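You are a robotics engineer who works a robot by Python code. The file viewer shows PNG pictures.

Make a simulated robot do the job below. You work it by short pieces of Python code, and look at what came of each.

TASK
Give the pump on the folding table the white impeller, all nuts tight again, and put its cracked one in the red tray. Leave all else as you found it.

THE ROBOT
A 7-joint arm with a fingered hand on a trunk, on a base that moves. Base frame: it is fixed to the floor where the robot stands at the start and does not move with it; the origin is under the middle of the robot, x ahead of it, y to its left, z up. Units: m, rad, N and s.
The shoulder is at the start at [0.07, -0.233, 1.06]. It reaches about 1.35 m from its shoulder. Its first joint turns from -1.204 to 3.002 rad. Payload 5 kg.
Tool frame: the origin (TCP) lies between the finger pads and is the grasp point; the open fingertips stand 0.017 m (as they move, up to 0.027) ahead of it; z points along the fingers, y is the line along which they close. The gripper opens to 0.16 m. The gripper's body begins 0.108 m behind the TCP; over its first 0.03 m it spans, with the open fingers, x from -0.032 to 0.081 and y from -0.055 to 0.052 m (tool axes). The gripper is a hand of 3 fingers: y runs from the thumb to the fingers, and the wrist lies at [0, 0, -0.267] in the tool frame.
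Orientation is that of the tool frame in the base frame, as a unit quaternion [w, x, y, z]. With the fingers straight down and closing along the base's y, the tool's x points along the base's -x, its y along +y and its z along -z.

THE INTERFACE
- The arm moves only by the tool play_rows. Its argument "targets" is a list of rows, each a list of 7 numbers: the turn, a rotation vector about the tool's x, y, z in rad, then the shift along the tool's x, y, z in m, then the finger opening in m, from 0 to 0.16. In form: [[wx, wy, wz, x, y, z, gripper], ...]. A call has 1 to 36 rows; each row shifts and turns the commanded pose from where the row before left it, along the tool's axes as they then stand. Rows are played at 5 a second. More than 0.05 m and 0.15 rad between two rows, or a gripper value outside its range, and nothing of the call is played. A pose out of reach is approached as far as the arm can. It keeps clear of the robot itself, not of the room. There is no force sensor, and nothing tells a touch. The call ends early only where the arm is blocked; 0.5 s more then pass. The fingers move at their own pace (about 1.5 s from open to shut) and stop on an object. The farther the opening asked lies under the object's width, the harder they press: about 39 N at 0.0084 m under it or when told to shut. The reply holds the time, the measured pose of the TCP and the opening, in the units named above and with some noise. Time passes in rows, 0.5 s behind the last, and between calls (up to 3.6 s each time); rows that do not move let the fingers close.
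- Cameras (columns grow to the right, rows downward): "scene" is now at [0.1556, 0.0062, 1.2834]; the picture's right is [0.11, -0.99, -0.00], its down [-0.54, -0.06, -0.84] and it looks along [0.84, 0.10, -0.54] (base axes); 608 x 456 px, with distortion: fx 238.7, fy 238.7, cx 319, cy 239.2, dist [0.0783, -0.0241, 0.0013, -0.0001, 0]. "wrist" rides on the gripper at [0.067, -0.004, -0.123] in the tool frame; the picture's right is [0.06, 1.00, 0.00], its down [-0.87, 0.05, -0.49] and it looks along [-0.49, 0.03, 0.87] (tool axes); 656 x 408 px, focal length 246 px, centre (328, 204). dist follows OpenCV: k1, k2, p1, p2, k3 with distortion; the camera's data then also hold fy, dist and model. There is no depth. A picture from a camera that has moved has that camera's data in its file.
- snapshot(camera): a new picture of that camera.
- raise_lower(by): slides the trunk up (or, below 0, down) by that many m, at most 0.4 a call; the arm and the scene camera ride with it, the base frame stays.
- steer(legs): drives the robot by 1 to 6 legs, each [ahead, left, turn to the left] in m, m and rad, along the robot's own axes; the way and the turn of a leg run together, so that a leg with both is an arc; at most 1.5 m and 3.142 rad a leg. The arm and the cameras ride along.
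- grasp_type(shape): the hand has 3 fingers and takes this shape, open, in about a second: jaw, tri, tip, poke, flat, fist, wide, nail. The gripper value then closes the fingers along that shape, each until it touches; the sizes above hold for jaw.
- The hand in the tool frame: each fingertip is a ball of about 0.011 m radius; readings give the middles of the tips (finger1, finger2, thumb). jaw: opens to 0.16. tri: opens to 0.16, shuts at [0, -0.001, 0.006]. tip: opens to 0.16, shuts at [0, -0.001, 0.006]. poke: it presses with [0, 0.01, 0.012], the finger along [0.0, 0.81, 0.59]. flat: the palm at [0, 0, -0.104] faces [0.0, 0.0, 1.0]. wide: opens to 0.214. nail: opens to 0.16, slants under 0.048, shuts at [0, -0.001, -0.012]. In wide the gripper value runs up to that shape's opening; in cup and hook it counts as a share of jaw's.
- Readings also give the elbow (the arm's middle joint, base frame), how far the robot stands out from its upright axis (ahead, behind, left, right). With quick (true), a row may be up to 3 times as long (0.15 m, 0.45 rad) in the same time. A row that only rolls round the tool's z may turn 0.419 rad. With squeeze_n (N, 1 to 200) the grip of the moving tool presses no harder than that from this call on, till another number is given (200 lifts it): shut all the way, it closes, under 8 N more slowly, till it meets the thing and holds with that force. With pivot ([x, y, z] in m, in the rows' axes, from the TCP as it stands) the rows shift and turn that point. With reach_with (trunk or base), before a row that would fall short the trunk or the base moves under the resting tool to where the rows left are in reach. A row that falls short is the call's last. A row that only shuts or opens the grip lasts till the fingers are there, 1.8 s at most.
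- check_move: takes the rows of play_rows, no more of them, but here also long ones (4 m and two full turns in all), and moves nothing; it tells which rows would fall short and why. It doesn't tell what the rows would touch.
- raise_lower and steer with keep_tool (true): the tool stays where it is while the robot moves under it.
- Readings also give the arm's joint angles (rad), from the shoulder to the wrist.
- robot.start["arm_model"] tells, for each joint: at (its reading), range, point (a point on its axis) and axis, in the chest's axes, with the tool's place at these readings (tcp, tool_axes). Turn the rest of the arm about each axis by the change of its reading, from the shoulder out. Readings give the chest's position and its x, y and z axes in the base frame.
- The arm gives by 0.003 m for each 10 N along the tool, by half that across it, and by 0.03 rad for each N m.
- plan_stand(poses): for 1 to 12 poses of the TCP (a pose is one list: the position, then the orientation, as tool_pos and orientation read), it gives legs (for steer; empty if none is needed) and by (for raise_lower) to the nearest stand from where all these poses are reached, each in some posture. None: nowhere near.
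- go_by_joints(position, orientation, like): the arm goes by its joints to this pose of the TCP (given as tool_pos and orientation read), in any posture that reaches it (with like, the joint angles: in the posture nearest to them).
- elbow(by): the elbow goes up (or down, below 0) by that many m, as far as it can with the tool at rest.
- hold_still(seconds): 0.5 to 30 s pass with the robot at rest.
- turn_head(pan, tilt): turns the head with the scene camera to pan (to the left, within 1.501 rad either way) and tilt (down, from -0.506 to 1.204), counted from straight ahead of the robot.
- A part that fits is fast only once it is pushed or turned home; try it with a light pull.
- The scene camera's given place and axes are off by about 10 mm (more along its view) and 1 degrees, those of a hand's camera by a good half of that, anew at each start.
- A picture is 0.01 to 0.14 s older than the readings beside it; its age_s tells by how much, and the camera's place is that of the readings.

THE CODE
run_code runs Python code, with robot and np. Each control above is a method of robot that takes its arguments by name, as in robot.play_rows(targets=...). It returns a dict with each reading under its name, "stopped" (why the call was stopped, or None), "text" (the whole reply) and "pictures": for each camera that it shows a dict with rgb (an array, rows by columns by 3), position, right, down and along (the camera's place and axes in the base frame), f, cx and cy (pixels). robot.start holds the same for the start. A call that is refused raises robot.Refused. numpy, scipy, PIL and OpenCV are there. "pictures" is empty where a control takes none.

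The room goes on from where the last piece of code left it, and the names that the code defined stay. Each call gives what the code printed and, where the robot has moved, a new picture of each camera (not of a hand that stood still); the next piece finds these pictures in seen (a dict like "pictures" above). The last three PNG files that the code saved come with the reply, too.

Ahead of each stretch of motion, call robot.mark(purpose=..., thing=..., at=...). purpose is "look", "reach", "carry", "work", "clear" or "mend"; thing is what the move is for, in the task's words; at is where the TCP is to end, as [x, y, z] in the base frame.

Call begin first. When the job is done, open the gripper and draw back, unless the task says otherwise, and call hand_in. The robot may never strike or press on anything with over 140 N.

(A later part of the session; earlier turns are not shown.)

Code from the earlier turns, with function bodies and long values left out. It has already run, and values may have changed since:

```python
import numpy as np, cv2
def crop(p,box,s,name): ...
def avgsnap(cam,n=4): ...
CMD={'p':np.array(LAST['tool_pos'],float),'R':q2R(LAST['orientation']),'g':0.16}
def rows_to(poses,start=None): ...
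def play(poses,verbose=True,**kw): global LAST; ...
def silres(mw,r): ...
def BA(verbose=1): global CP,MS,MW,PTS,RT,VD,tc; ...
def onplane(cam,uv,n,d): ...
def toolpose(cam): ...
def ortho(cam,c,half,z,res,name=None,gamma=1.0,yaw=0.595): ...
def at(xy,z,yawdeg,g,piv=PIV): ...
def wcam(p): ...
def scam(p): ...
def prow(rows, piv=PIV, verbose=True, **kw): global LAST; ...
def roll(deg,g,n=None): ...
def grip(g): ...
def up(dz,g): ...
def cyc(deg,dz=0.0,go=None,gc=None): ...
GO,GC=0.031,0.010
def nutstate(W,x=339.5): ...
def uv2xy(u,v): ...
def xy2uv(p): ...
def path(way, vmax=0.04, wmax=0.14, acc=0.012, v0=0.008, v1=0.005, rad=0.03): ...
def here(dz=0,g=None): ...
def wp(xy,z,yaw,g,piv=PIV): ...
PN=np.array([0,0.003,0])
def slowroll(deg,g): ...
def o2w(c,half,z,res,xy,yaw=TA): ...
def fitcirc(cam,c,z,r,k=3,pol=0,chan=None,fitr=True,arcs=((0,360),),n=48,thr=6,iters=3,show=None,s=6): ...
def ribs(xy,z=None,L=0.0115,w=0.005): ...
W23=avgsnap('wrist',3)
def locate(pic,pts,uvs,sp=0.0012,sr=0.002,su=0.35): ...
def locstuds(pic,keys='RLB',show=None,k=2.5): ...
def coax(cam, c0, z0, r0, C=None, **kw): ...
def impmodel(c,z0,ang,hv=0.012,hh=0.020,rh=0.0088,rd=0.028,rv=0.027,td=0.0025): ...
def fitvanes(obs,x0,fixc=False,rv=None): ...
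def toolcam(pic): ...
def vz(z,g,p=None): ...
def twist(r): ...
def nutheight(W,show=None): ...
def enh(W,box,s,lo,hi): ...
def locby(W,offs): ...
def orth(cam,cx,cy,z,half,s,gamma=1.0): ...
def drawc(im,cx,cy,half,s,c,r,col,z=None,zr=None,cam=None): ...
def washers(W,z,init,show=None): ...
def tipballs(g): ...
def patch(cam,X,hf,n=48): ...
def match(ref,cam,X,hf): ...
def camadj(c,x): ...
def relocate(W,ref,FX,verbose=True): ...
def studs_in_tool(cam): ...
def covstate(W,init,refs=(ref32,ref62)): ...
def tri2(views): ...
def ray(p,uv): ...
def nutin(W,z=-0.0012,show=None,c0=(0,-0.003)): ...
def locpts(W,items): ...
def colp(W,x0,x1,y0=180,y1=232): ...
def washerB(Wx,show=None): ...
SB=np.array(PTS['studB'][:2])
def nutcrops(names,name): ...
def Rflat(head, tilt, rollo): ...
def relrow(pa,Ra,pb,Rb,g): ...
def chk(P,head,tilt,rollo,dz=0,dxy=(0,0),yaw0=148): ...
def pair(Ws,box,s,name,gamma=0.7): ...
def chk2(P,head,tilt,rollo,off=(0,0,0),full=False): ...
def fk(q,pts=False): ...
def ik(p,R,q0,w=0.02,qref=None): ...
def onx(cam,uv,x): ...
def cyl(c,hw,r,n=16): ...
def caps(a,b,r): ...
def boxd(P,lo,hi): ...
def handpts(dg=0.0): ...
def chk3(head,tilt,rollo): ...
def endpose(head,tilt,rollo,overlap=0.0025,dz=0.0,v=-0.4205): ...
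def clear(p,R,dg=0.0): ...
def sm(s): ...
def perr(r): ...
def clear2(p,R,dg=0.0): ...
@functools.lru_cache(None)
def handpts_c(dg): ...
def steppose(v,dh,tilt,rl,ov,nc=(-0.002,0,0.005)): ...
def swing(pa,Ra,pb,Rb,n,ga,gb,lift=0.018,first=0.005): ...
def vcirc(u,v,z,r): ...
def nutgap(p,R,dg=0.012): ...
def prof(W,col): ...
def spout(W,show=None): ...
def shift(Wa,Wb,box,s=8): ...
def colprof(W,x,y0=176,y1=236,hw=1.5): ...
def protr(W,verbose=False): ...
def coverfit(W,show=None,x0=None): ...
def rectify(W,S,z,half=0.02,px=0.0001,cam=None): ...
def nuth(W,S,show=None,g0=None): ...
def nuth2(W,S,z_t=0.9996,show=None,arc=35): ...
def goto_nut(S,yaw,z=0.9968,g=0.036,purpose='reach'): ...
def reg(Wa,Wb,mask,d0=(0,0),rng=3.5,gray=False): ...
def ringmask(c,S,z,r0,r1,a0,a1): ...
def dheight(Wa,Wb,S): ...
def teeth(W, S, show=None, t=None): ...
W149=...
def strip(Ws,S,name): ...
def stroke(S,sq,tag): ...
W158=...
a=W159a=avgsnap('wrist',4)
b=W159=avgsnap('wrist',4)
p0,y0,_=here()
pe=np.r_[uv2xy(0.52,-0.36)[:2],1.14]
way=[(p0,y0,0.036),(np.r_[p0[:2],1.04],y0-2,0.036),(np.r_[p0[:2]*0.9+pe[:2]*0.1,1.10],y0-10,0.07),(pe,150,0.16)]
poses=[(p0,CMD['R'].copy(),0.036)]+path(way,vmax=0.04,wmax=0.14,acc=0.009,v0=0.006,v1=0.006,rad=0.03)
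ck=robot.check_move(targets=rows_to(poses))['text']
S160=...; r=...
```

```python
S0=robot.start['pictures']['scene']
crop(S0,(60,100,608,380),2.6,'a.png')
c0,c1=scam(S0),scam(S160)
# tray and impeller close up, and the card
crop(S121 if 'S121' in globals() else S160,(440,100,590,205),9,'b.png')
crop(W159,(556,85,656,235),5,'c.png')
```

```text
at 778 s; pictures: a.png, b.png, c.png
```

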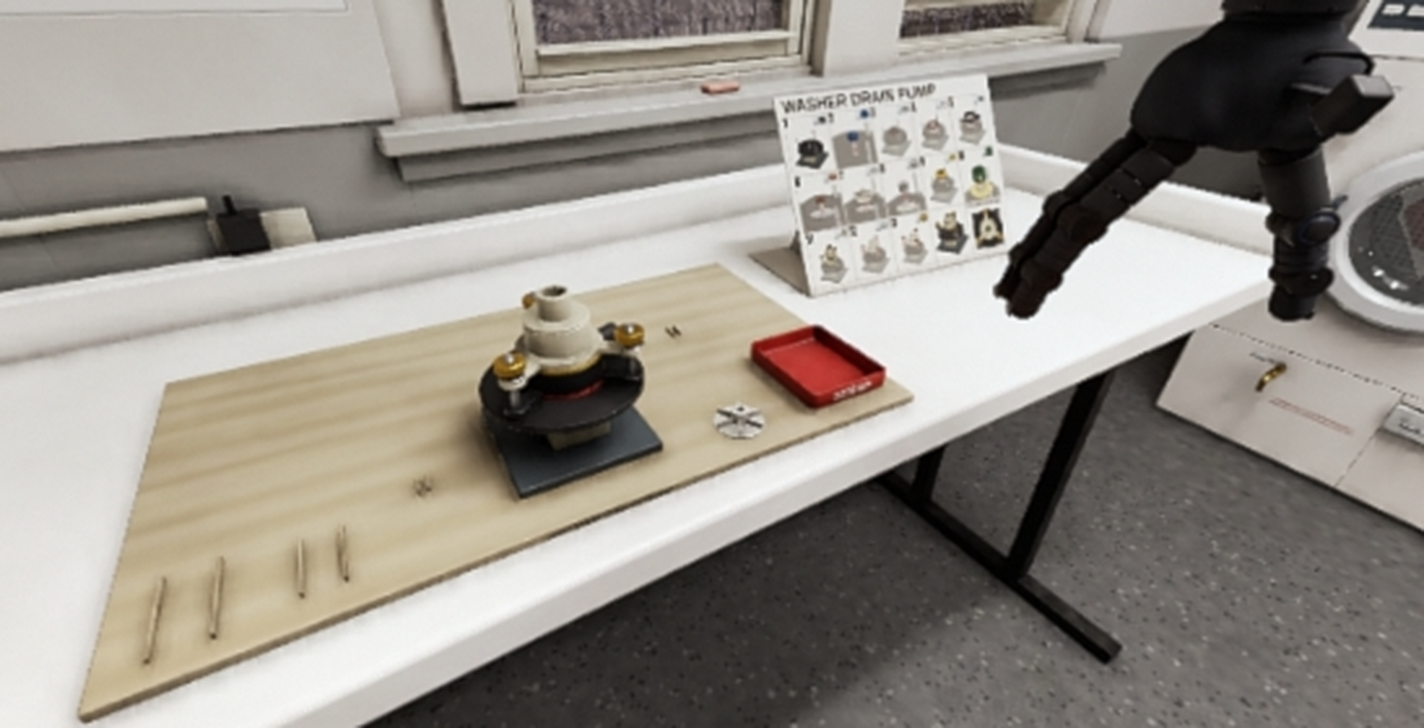

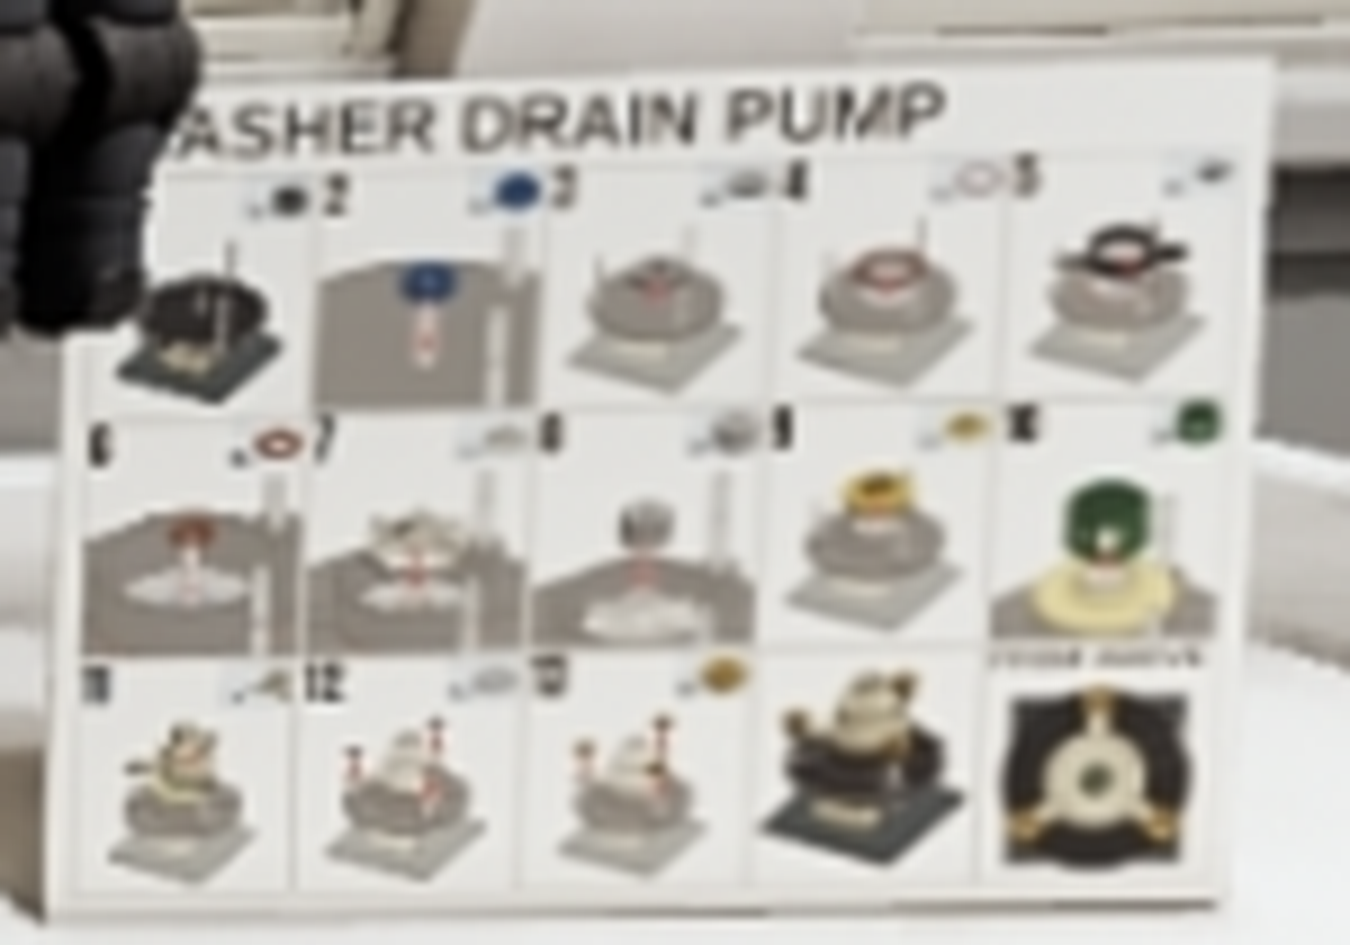

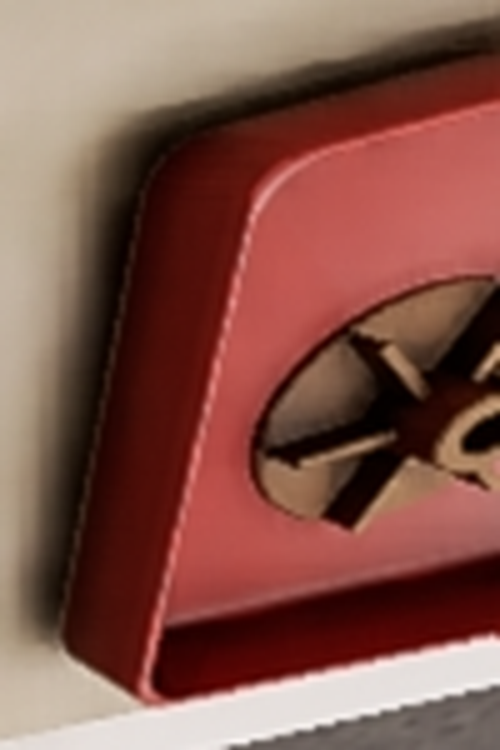

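Request:
hand_in()

```text
Handed in.
```

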